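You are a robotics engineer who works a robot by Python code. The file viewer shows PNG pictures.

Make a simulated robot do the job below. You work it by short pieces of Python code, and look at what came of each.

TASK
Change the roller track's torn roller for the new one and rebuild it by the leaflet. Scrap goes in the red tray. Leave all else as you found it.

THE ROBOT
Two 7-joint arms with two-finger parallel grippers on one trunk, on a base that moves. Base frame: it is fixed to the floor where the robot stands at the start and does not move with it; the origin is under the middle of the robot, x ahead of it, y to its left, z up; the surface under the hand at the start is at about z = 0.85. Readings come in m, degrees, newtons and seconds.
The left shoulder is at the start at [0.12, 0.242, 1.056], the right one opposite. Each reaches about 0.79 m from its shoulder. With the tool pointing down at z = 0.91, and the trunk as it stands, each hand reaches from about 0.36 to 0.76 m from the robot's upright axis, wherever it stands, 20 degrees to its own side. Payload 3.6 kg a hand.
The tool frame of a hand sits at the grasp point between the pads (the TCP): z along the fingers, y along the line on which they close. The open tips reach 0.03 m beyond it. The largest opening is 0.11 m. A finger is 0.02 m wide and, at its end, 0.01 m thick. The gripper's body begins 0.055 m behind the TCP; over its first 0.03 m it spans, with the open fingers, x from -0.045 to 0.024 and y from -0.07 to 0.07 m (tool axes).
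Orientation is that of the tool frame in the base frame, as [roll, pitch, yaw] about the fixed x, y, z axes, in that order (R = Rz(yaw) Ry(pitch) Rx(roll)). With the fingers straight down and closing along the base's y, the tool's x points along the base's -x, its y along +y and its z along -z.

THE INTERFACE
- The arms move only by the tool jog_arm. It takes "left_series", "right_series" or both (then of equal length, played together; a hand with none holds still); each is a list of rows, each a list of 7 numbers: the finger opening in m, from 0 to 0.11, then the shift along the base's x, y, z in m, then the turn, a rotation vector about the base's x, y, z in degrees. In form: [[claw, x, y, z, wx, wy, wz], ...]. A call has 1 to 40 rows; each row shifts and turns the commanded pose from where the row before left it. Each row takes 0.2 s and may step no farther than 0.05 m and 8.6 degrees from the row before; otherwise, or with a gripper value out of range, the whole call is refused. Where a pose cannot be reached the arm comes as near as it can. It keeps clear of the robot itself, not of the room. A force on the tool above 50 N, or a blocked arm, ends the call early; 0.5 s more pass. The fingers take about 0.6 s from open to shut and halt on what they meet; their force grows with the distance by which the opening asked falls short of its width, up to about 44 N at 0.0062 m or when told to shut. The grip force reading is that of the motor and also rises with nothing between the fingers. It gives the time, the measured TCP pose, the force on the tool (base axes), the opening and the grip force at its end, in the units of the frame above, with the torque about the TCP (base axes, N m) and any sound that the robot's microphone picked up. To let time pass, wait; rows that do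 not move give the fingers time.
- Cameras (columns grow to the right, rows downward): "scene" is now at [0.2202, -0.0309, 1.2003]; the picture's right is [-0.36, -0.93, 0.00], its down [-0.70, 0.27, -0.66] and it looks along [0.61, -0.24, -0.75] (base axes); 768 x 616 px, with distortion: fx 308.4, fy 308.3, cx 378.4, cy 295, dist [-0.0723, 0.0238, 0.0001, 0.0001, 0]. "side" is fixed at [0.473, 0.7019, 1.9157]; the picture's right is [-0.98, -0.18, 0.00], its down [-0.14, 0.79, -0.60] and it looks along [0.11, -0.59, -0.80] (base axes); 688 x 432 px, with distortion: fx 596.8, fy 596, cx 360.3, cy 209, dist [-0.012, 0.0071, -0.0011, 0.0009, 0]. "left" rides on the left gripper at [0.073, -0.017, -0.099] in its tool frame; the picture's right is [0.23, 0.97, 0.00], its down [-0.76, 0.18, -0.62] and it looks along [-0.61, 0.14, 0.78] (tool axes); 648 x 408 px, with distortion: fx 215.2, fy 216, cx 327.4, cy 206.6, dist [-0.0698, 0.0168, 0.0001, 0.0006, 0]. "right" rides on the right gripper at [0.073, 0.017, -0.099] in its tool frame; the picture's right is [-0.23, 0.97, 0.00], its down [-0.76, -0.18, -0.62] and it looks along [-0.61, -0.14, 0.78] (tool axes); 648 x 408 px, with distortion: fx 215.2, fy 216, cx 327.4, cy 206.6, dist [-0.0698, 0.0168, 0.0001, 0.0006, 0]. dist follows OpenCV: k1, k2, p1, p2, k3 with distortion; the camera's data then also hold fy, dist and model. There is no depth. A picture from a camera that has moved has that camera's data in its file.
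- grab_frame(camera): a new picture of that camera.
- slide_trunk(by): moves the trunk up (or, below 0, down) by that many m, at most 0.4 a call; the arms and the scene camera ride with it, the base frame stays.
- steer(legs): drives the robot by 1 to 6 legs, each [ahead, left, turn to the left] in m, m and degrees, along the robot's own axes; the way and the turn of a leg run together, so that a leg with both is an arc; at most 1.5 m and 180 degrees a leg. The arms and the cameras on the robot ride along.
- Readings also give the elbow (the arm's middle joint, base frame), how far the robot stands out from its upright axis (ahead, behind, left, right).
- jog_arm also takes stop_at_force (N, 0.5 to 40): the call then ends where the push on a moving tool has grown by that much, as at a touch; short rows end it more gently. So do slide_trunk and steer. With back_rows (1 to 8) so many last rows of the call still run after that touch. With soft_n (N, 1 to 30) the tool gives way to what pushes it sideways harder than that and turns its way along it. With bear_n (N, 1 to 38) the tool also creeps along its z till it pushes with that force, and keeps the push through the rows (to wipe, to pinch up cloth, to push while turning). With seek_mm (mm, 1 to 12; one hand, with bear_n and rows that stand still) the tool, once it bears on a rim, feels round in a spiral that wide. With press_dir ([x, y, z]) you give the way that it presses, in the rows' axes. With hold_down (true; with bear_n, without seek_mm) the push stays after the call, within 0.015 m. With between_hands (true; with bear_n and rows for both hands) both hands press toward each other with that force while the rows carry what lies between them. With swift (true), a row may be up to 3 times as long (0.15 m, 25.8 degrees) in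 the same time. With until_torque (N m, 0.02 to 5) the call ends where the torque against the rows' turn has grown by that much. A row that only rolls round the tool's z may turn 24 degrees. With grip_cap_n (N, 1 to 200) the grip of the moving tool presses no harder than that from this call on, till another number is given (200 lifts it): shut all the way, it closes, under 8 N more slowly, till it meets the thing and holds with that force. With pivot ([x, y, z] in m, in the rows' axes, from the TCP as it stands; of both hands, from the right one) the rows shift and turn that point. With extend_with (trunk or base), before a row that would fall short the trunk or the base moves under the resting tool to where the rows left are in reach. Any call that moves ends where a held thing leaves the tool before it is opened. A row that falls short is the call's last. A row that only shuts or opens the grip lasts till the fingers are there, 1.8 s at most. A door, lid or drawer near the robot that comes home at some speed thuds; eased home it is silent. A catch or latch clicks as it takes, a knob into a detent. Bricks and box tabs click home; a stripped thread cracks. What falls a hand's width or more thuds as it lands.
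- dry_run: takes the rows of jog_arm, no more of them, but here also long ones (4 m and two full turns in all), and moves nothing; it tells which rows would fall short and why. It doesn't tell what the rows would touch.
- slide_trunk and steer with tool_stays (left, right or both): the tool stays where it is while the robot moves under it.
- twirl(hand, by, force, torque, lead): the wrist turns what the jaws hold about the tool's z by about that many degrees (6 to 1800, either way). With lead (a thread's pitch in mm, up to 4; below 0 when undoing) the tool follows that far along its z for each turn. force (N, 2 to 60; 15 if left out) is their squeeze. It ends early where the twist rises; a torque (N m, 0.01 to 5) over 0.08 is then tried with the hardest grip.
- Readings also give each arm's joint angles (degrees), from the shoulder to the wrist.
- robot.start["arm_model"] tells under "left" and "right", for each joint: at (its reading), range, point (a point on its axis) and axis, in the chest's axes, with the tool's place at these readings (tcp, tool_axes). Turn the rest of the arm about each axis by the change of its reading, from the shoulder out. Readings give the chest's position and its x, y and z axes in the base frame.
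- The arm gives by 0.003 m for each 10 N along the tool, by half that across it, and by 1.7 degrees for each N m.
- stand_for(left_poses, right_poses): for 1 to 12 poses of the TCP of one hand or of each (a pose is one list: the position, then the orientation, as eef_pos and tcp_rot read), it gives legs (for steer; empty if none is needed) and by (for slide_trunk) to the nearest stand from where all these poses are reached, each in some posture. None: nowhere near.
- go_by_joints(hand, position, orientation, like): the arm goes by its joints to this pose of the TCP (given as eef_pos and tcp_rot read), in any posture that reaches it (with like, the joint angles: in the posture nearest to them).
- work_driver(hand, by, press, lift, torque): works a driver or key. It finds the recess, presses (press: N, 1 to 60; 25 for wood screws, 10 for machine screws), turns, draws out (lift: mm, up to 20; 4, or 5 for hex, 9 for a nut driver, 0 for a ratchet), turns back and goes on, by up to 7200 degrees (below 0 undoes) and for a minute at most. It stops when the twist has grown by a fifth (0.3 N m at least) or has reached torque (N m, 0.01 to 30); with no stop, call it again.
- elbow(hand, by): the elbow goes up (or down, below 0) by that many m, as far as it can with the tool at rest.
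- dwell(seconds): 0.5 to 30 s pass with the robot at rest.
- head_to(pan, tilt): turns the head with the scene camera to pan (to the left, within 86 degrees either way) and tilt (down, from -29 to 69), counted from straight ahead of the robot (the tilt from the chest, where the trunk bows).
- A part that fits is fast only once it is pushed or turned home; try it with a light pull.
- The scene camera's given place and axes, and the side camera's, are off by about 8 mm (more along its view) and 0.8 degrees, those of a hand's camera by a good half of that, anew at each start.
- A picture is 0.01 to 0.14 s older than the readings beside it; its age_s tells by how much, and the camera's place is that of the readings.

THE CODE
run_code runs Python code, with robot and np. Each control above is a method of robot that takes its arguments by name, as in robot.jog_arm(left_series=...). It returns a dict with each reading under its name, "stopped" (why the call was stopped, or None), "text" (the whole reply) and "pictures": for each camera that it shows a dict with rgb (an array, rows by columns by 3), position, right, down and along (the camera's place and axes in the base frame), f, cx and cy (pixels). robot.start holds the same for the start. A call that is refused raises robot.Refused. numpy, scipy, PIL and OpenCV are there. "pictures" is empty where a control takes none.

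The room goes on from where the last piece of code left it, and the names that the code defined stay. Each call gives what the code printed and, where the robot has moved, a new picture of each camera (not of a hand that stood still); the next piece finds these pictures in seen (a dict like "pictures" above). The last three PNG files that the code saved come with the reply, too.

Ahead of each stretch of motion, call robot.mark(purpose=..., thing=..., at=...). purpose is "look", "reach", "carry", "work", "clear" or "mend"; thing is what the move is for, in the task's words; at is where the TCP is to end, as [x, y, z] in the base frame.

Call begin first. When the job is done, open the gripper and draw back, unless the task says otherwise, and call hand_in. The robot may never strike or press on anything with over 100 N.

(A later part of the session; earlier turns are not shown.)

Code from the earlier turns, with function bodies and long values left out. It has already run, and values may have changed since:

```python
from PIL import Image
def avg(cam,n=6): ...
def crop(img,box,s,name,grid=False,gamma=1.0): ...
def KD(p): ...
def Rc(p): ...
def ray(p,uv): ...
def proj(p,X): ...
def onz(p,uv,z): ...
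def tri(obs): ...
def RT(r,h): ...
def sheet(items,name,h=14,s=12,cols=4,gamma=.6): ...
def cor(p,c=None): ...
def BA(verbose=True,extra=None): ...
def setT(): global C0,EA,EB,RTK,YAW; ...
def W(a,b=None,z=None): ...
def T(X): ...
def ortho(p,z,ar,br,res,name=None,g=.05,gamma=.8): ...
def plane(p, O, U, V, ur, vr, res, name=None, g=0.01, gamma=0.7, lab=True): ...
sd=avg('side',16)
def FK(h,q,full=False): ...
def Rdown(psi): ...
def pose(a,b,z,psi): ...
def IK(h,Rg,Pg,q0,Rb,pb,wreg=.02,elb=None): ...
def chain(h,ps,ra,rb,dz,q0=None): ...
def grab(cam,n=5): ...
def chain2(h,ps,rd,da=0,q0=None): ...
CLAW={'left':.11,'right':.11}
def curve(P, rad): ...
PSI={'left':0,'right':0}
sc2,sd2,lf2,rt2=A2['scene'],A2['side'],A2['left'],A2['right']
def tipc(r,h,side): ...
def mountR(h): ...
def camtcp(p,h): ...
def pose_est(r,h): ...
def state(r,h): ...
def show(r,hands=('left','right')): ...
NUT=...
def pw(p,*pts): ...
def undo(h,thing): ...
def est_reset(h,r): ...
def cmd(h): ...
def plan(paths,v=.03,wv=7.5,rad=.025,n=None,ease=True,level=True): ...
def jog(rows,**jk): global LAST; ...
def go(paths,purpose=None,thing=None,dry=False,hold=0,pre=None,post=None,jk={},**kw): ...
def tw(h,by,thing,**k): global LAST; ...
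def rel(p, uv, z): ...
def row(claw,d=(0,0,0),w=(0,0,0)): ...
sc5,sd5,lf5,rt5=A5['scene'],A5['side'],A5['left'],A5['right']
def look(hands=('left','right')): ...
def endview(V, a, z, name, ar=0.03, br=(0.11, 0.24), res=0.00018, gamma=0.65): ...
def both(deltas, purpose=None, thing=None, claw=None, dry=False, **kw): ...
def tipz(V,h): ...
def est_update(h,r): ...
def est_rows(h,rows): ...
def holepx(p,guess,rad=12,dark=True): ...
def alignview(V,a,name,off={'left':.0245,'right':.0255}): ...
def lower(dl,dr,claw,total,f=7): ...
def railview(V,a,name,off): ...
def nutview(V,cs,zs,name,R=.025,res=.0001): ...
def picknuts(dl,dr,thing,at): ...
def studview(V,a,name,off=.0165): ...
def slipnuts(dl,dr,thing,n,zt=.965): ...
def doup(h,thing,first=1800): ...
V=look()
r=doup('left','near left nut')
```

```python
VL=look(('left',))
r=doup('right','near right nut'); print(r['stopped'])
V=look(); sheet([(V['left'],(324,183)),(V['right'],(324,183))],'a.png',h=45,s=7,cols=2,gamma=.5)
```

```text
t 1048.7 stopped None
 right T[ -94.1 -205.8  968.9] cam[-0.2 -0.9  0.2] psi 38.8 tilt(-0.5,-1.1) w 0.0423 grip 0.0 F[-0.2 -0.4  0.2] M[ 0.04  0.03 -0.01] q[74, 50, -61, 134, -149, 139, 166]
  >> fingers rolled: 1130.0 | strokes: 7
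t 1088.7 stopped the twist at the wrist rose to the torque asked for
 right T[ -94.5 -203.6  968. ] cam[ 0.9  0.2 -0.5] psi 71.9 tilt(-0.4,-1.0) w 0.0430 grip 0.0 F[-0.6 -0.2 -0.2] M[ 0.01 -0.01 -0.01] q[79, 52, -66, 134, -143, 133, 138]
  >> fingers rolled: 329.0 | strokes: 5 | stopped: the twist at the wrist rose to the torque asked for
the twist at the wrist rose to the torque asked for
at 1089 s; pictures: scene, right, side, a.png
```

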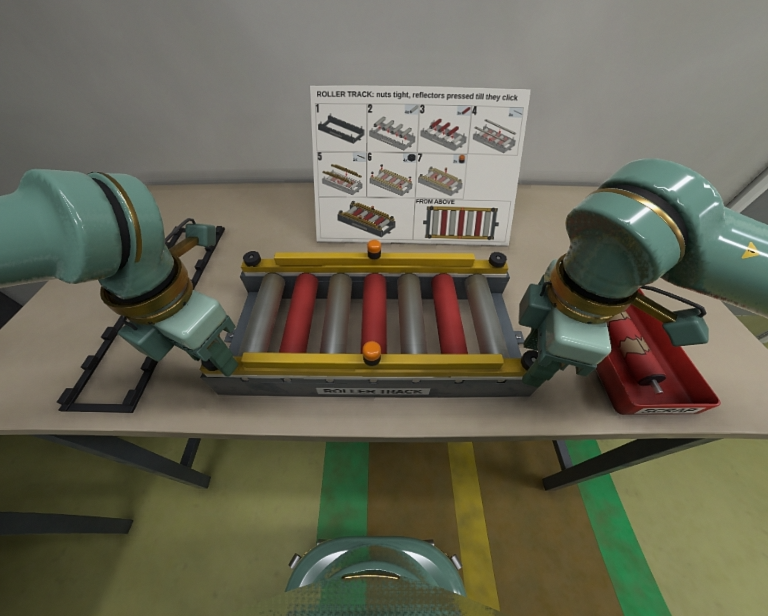

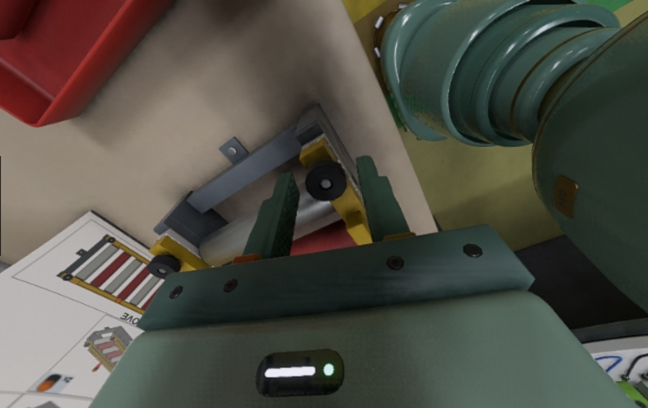

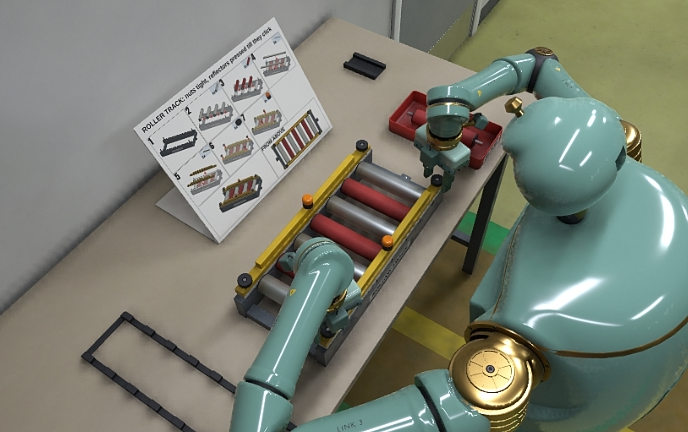

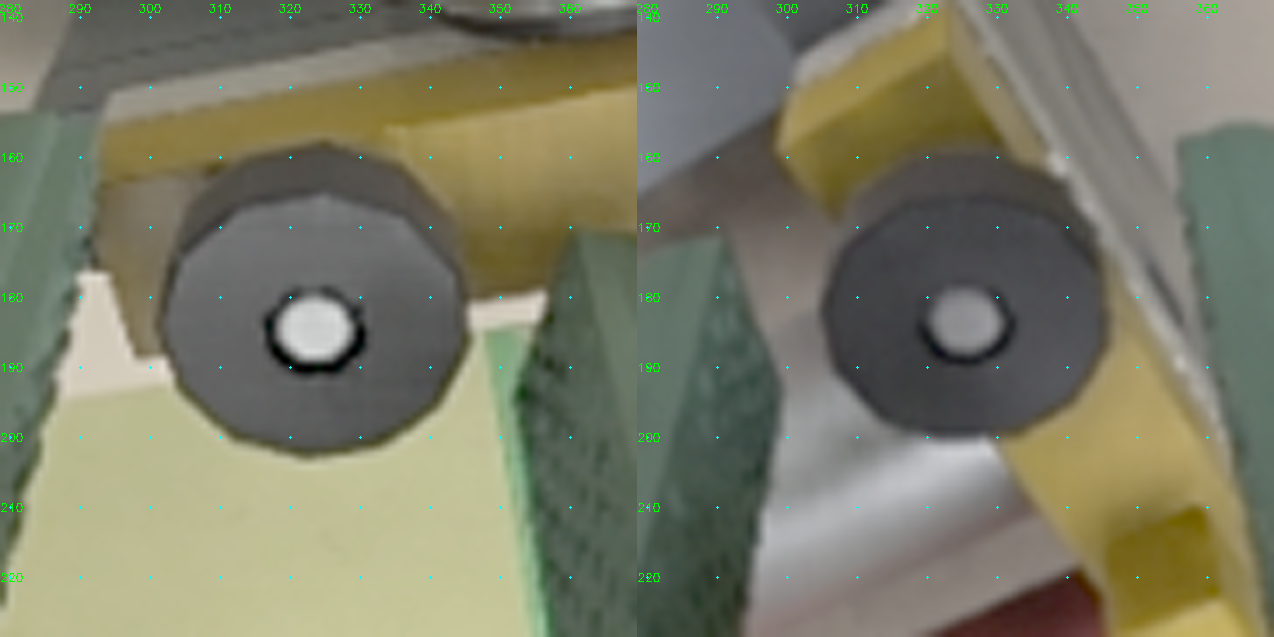

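```python
for n in ('sc2','sc5','A4','rt3','sd'):
    v=globals()[n]
    if 'rgb' in v: print(n, v['rgb'].shape, np.round(T(np.array(v['position'])),4), np.round(v['along'],3))
    else: print(n, {k:(np.round(T(np.array(x['position'])),4)) for k,x in v.items()})
S=grab('scene'); D=grab('side')
print(np.round(T(np.array(S['position'])),4), np.round(S['along'],3))
```

```text
sc2 (616, 768, 3) [-0.2883  0.0002  1.3015] [ 0.595 -0.243 -0.766]
sc5 (616, 768, 3) [-0.288   0.      1.3002] [ 0.596 -0.243 -0.766]
A4 {'left': array([-0.1136,  0.279 ,  1.0608]), 'right': array([-0.0748, -0.1312,  1.0644])}
rt3 (408, 648, 3) [ 0.112  -0.1301  1.0636] [-0.359 -0.51  -0.782]
sd (432, 688, 3) [-0.3905  0.5739  1.9157] [ 0.108 -0.591 -0.799]
[-0.2877  0.0002  1.2999] [ 0.596 -0.243 -0.766]
at 1089 s; pictures: none, as the robot has not moved
```

```python
a=np.hstack([crop(p,(345,232,405,282),8,None,grid=True,gamma=.8) for p in (sc2,sc5,S)])
b=np.hstack([crop(p,(343,334,403,394),8,None,grid=True,gamma=.8) for p in (sc2,sc5,S)])
Image.fromarray(np.vstack([a,b])).save('a.png')
a=np.hstack([crop(p,(285,180,410,270),6,None,grid=True,gamma=.8) for p in (sd,D)])
Image.fromarray(a).save('b.png')
crop(S,(305,84,535,246),6,'c.png');
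```

```text
at 1089 s; pictures: a.png, b.png, c.png
```

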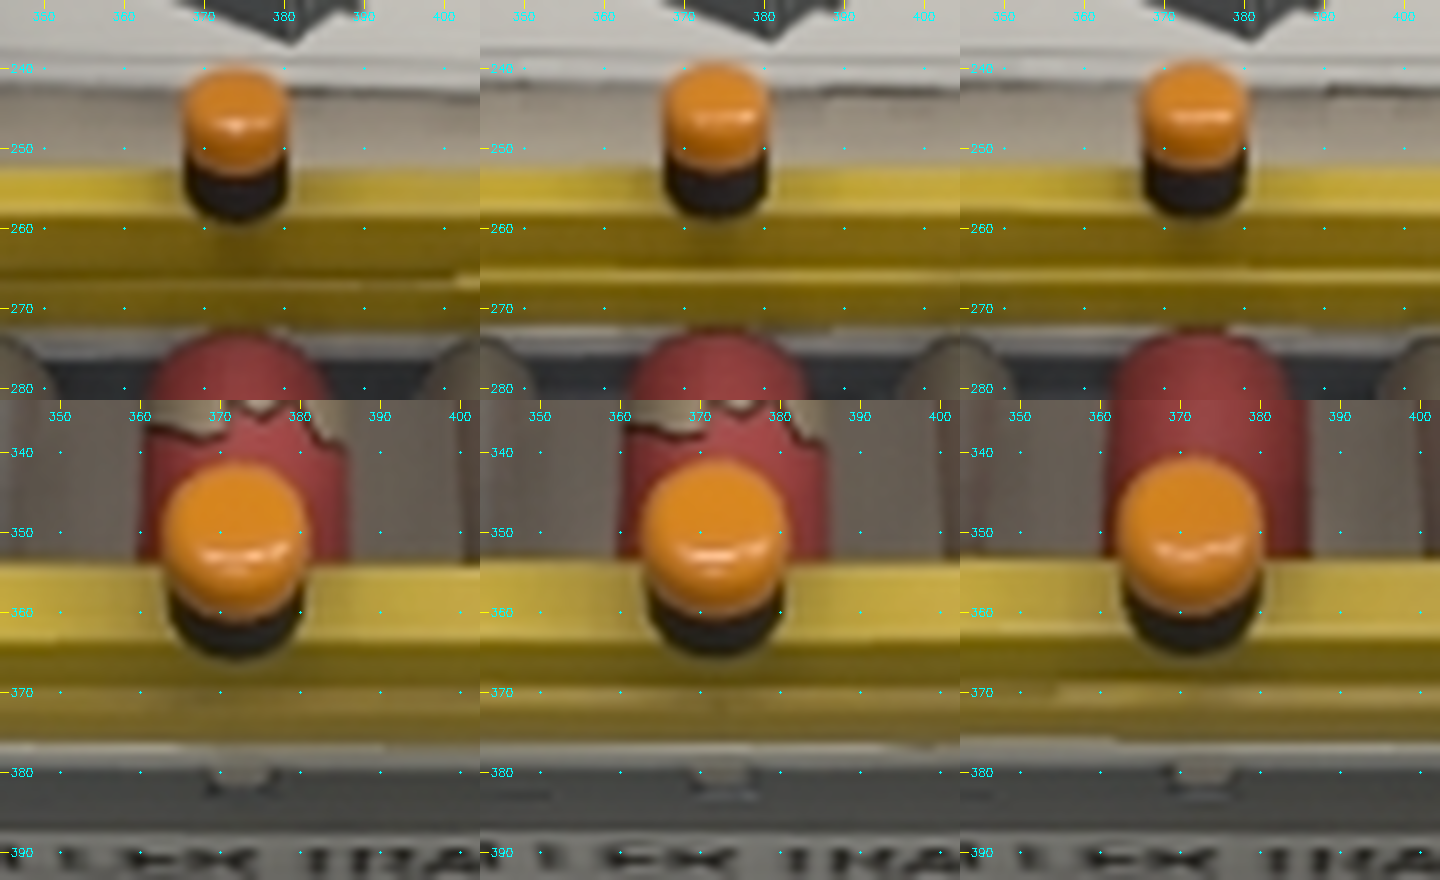

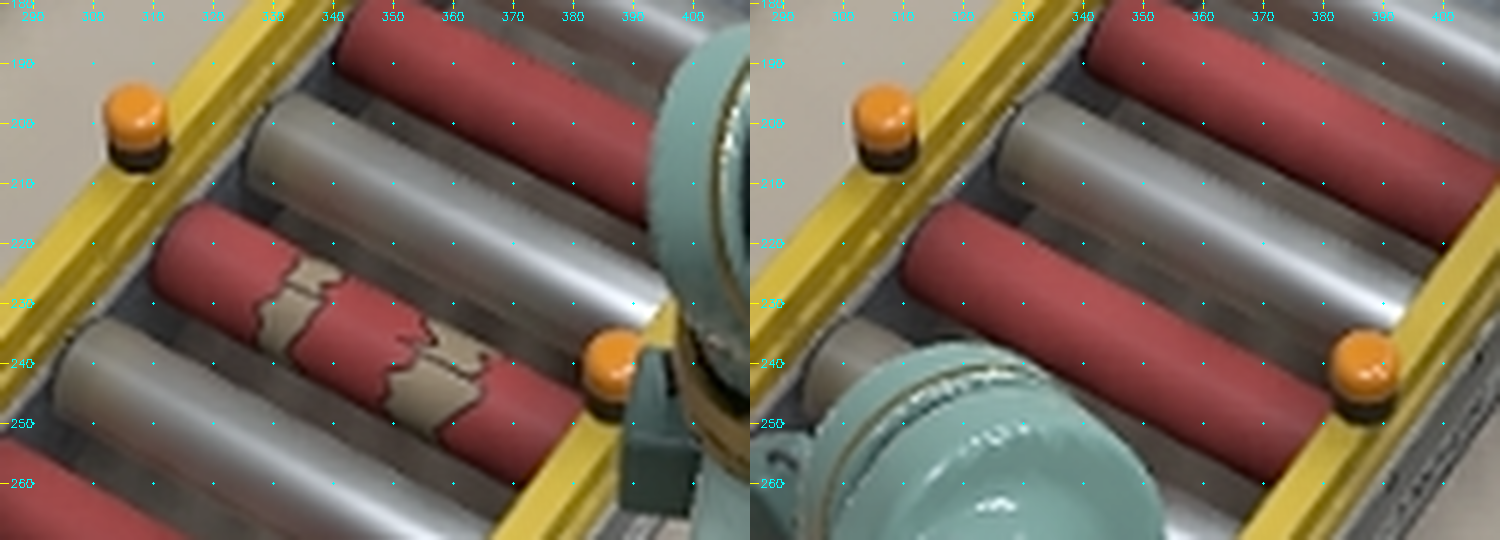

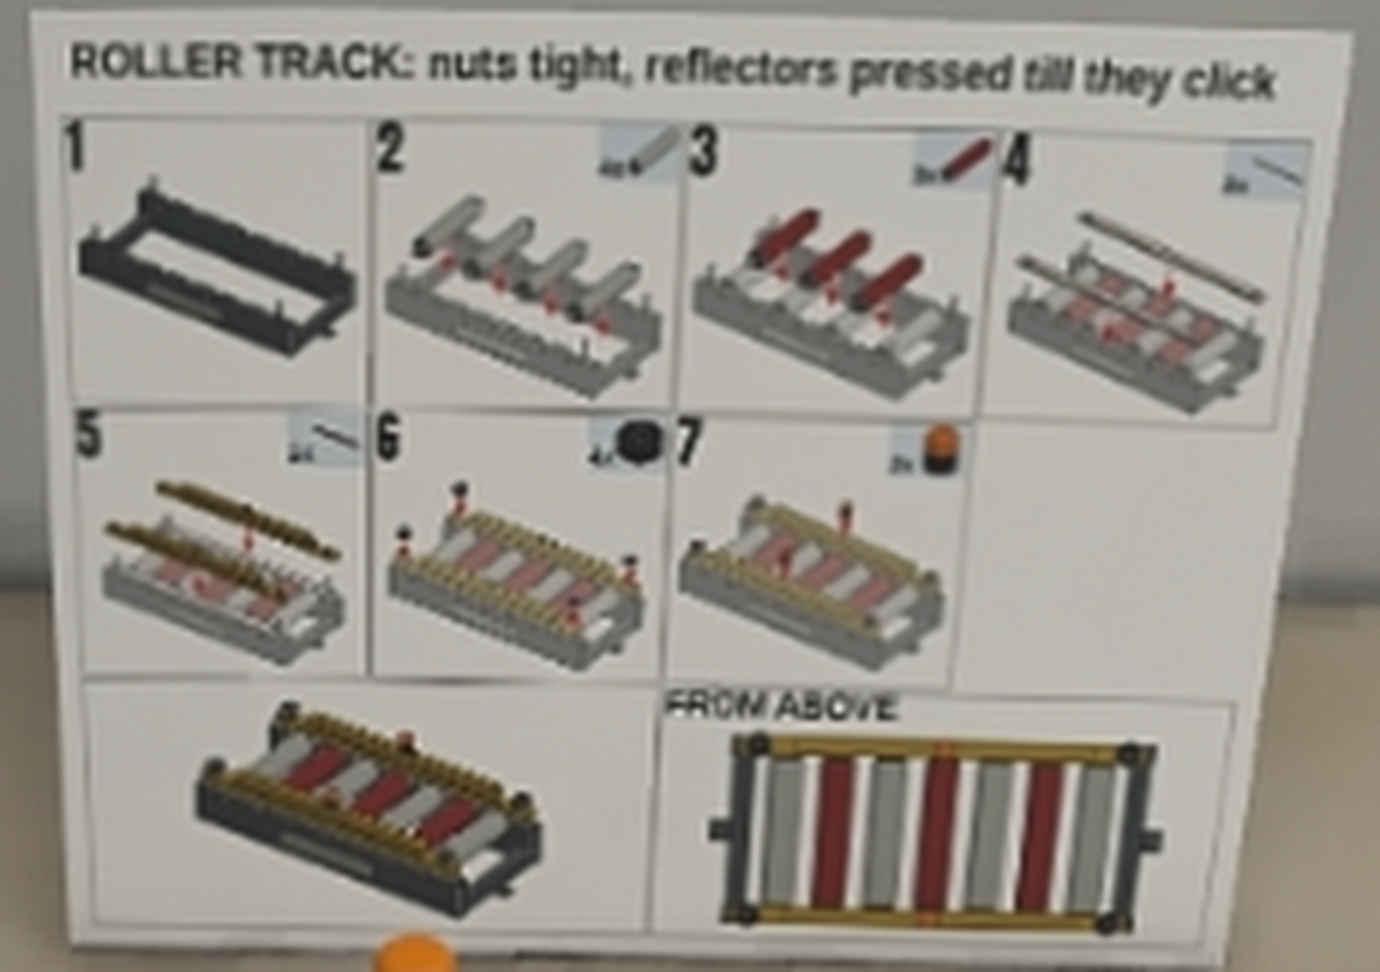

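```python
print(PSI,CLAW)
pl,pr=cmd('left')[0],cmd('right')[0]
P={'left':[(pl[0],pl[1],1.005,None,.043),(-.105,.245,1.075,None,.08)],
   'right':[(pr[0],pr[1],1.005,None,.043),(-.105,-.245,1.075,None,.08)]}
go(P,dry=True);
```

```text
{'left': np.float64(-204.04290615298993), 'right': np.float64(-288.09063049277927)} {'left': 0.042, 'right': 0.043}
6 rows: every row is in reach
at 1089 s; pictures: scene, side
```

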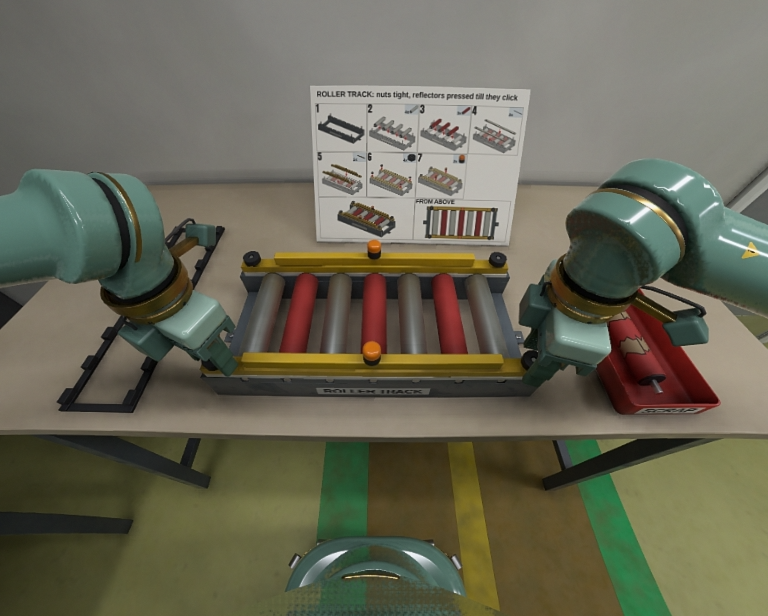

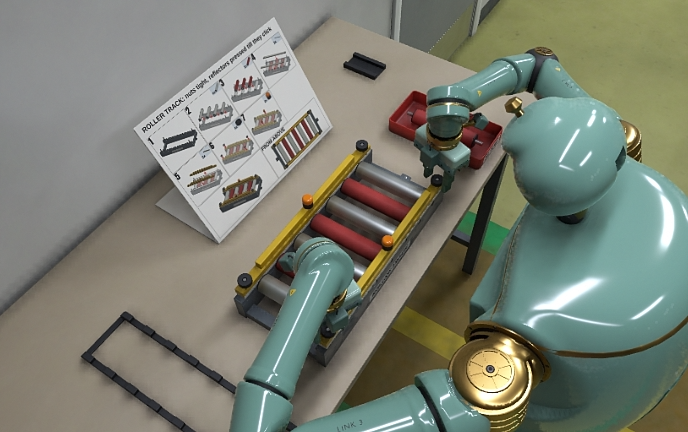

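```python
P={'left':[(pl[0],pl[1],1.005,None,.043),(-.105,.26,1.10,None,.09)],
   'right':[(pr[0],pr[1],1.005,None,.043),(-.105,-.26,1.10,None,.09)]}
r=go(P,'clear','near nuts')
S=grab('scene'); D=grab('side')
a=np.vstack([crop(p,(190,230,560,410),4,None,gamma=.8) for p in (sc2,S)])
Image.fromarray(a).save('a.png')
a=np.hstack([crop(p,(60,20,520,432),2,None,gamma=.8) for p in (sd,D)])
Image.fromarray(a).save('b.png')
```

```text
t 1090.4 stopped None
 left T[-105.7  259.1 1101.6] cam[ 0.2 -0.4  0.4] psi 155.9 tilt(-0.1,0.1) w 0.0902 grip 0.0 F[ 0.7 -0.8 -0.4] M[-0.01 -0.    0.  ] q[117, 64, -79, 130, 161, -132, -86]
 right T[-104.6 -262.4 1100.9] cam[ 1.4 -0.3  0. ] psi 72.1 tilt(-0.4,0.3) w 0.0906 grip 0.1 F[1.  0.5 0.5] M[ 0.01 -0.01 -0.02] q[100, 62, -60, 130, -129, 147, 121]
  >> left joints allow a turn about the tool's z of: [90.0, -290.0] | right joints allow a turn about the tool's z of: [60.0, -300.0]
  cmd {'left': [-105.3, 259.6, 1100.7], 'right': [-104.8, -261.0, 1100.4]}
at 1090 s; pictures: scene, right, left, side, a.png, b.png
```

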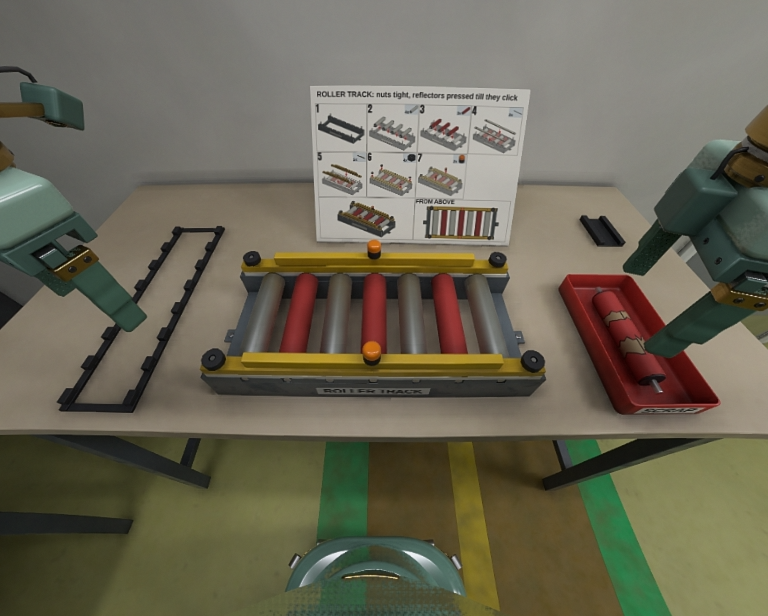

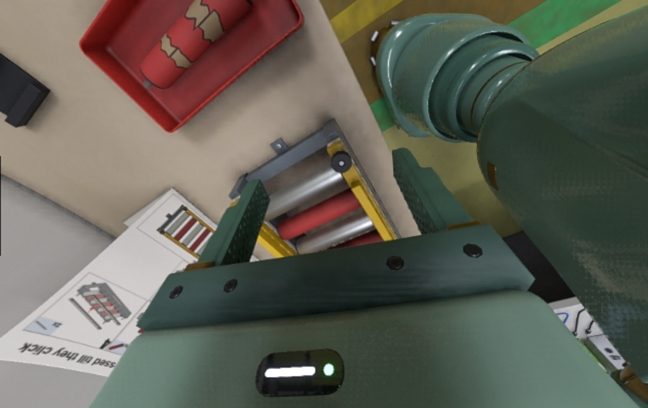

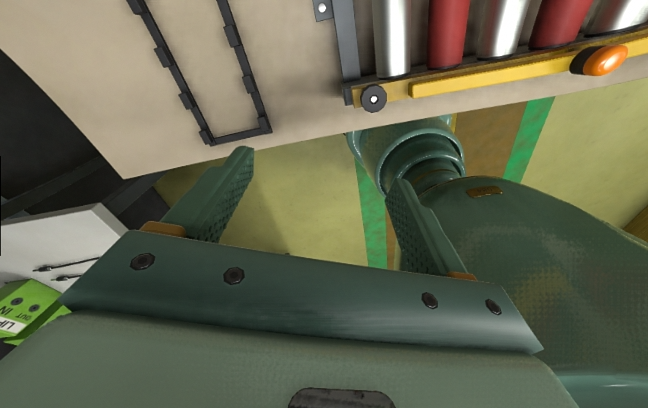

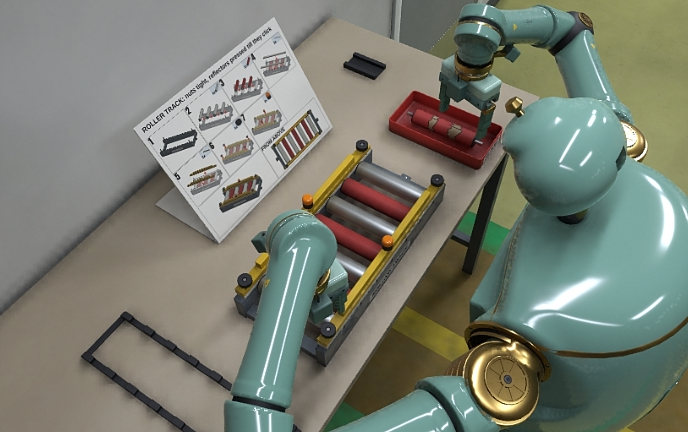

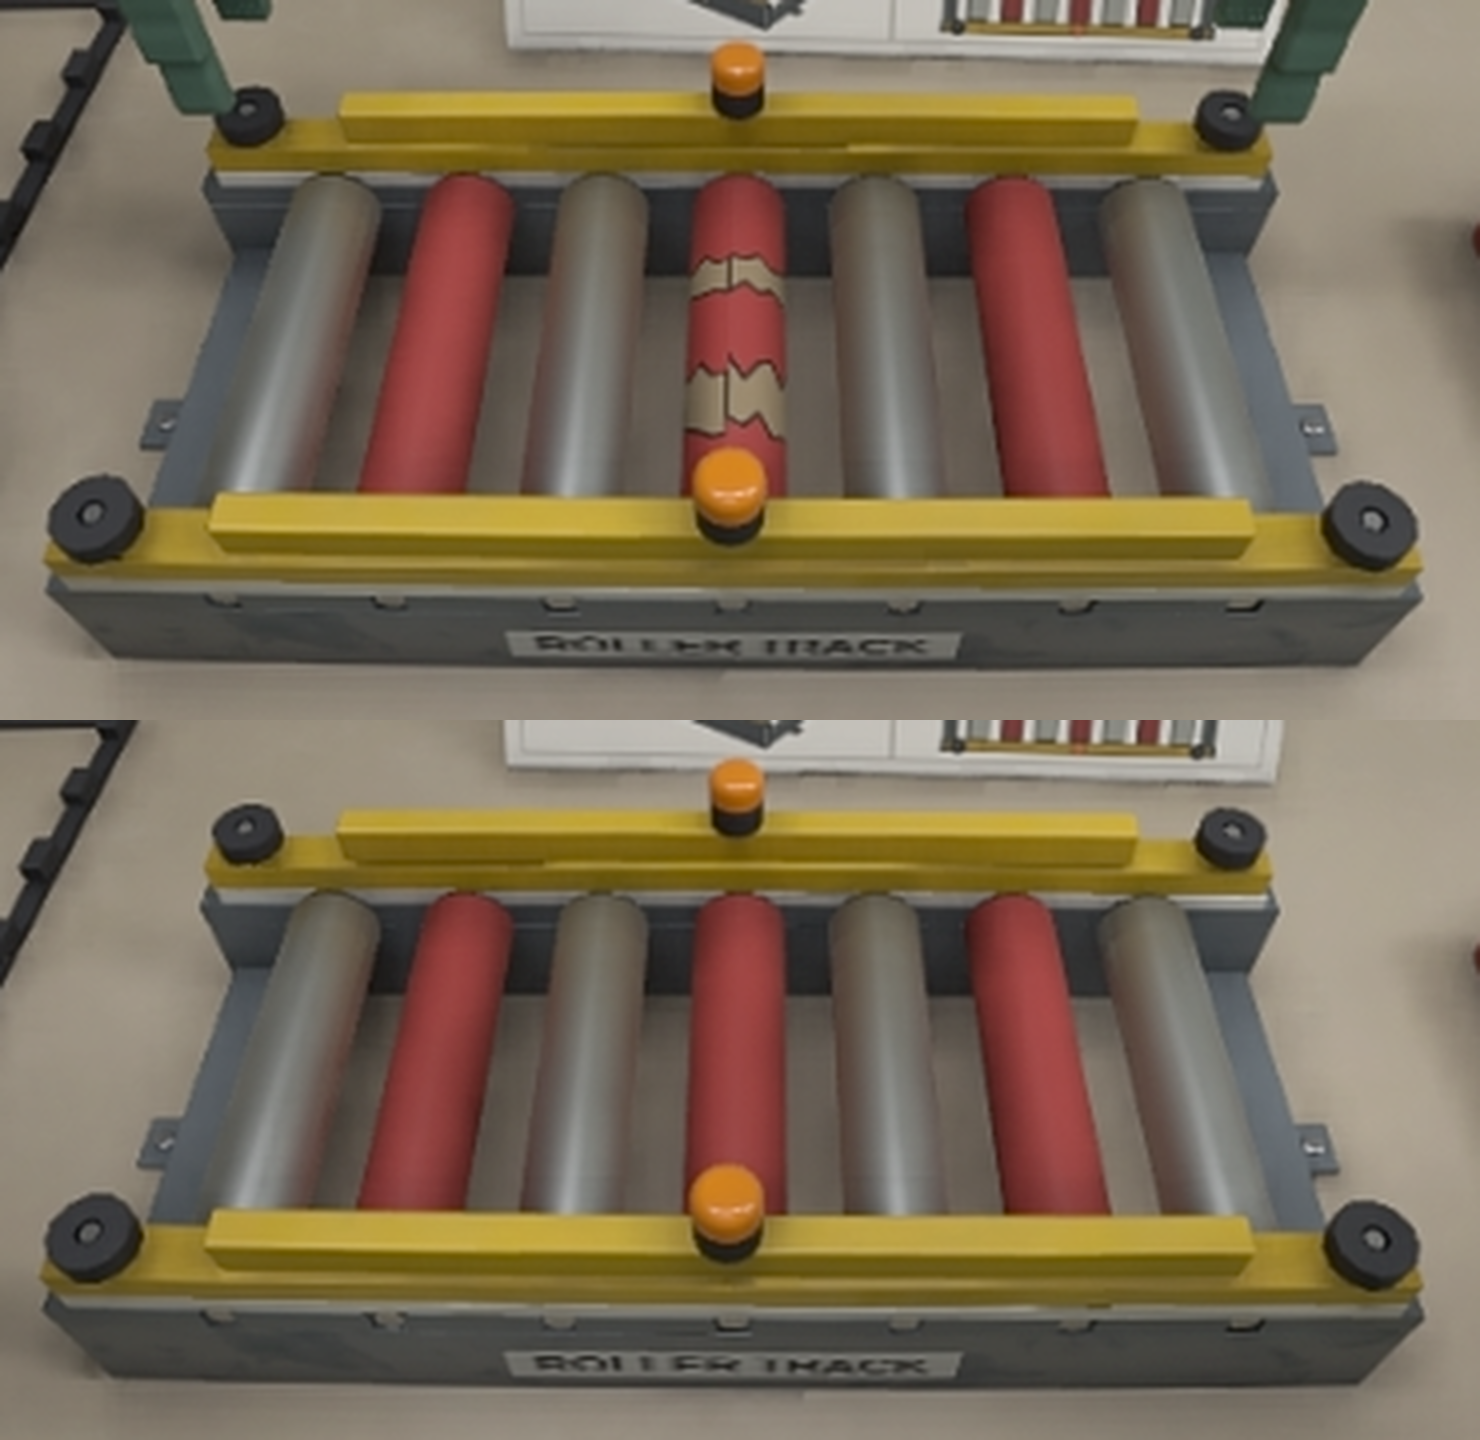

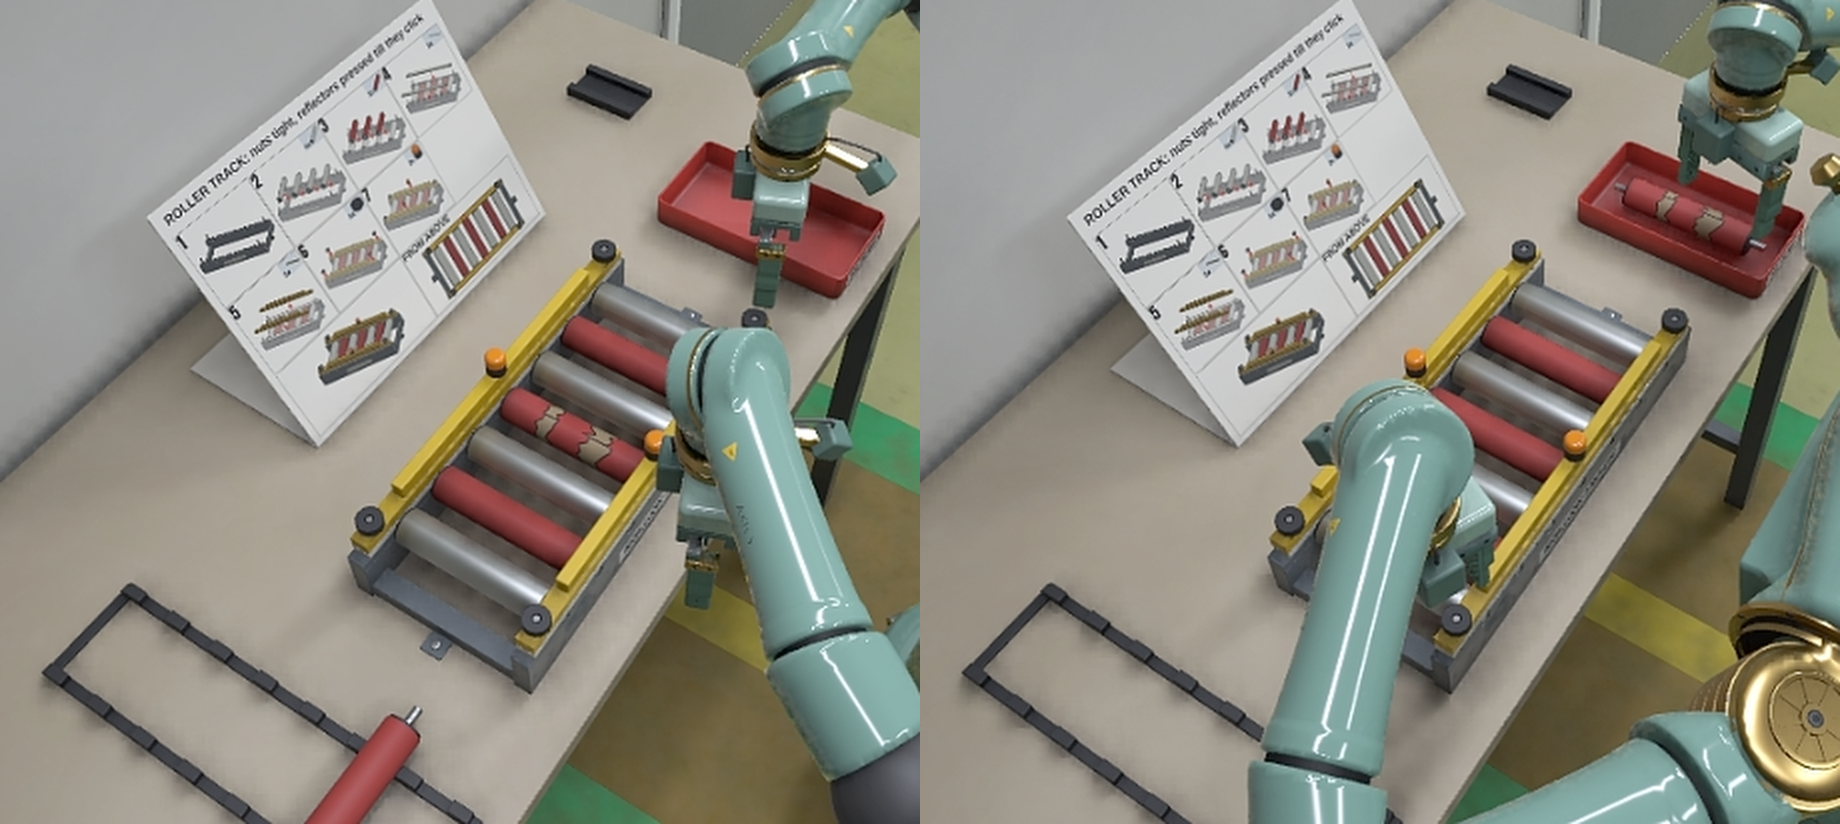

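Request:
hand_in()

```text
Handed in.
```

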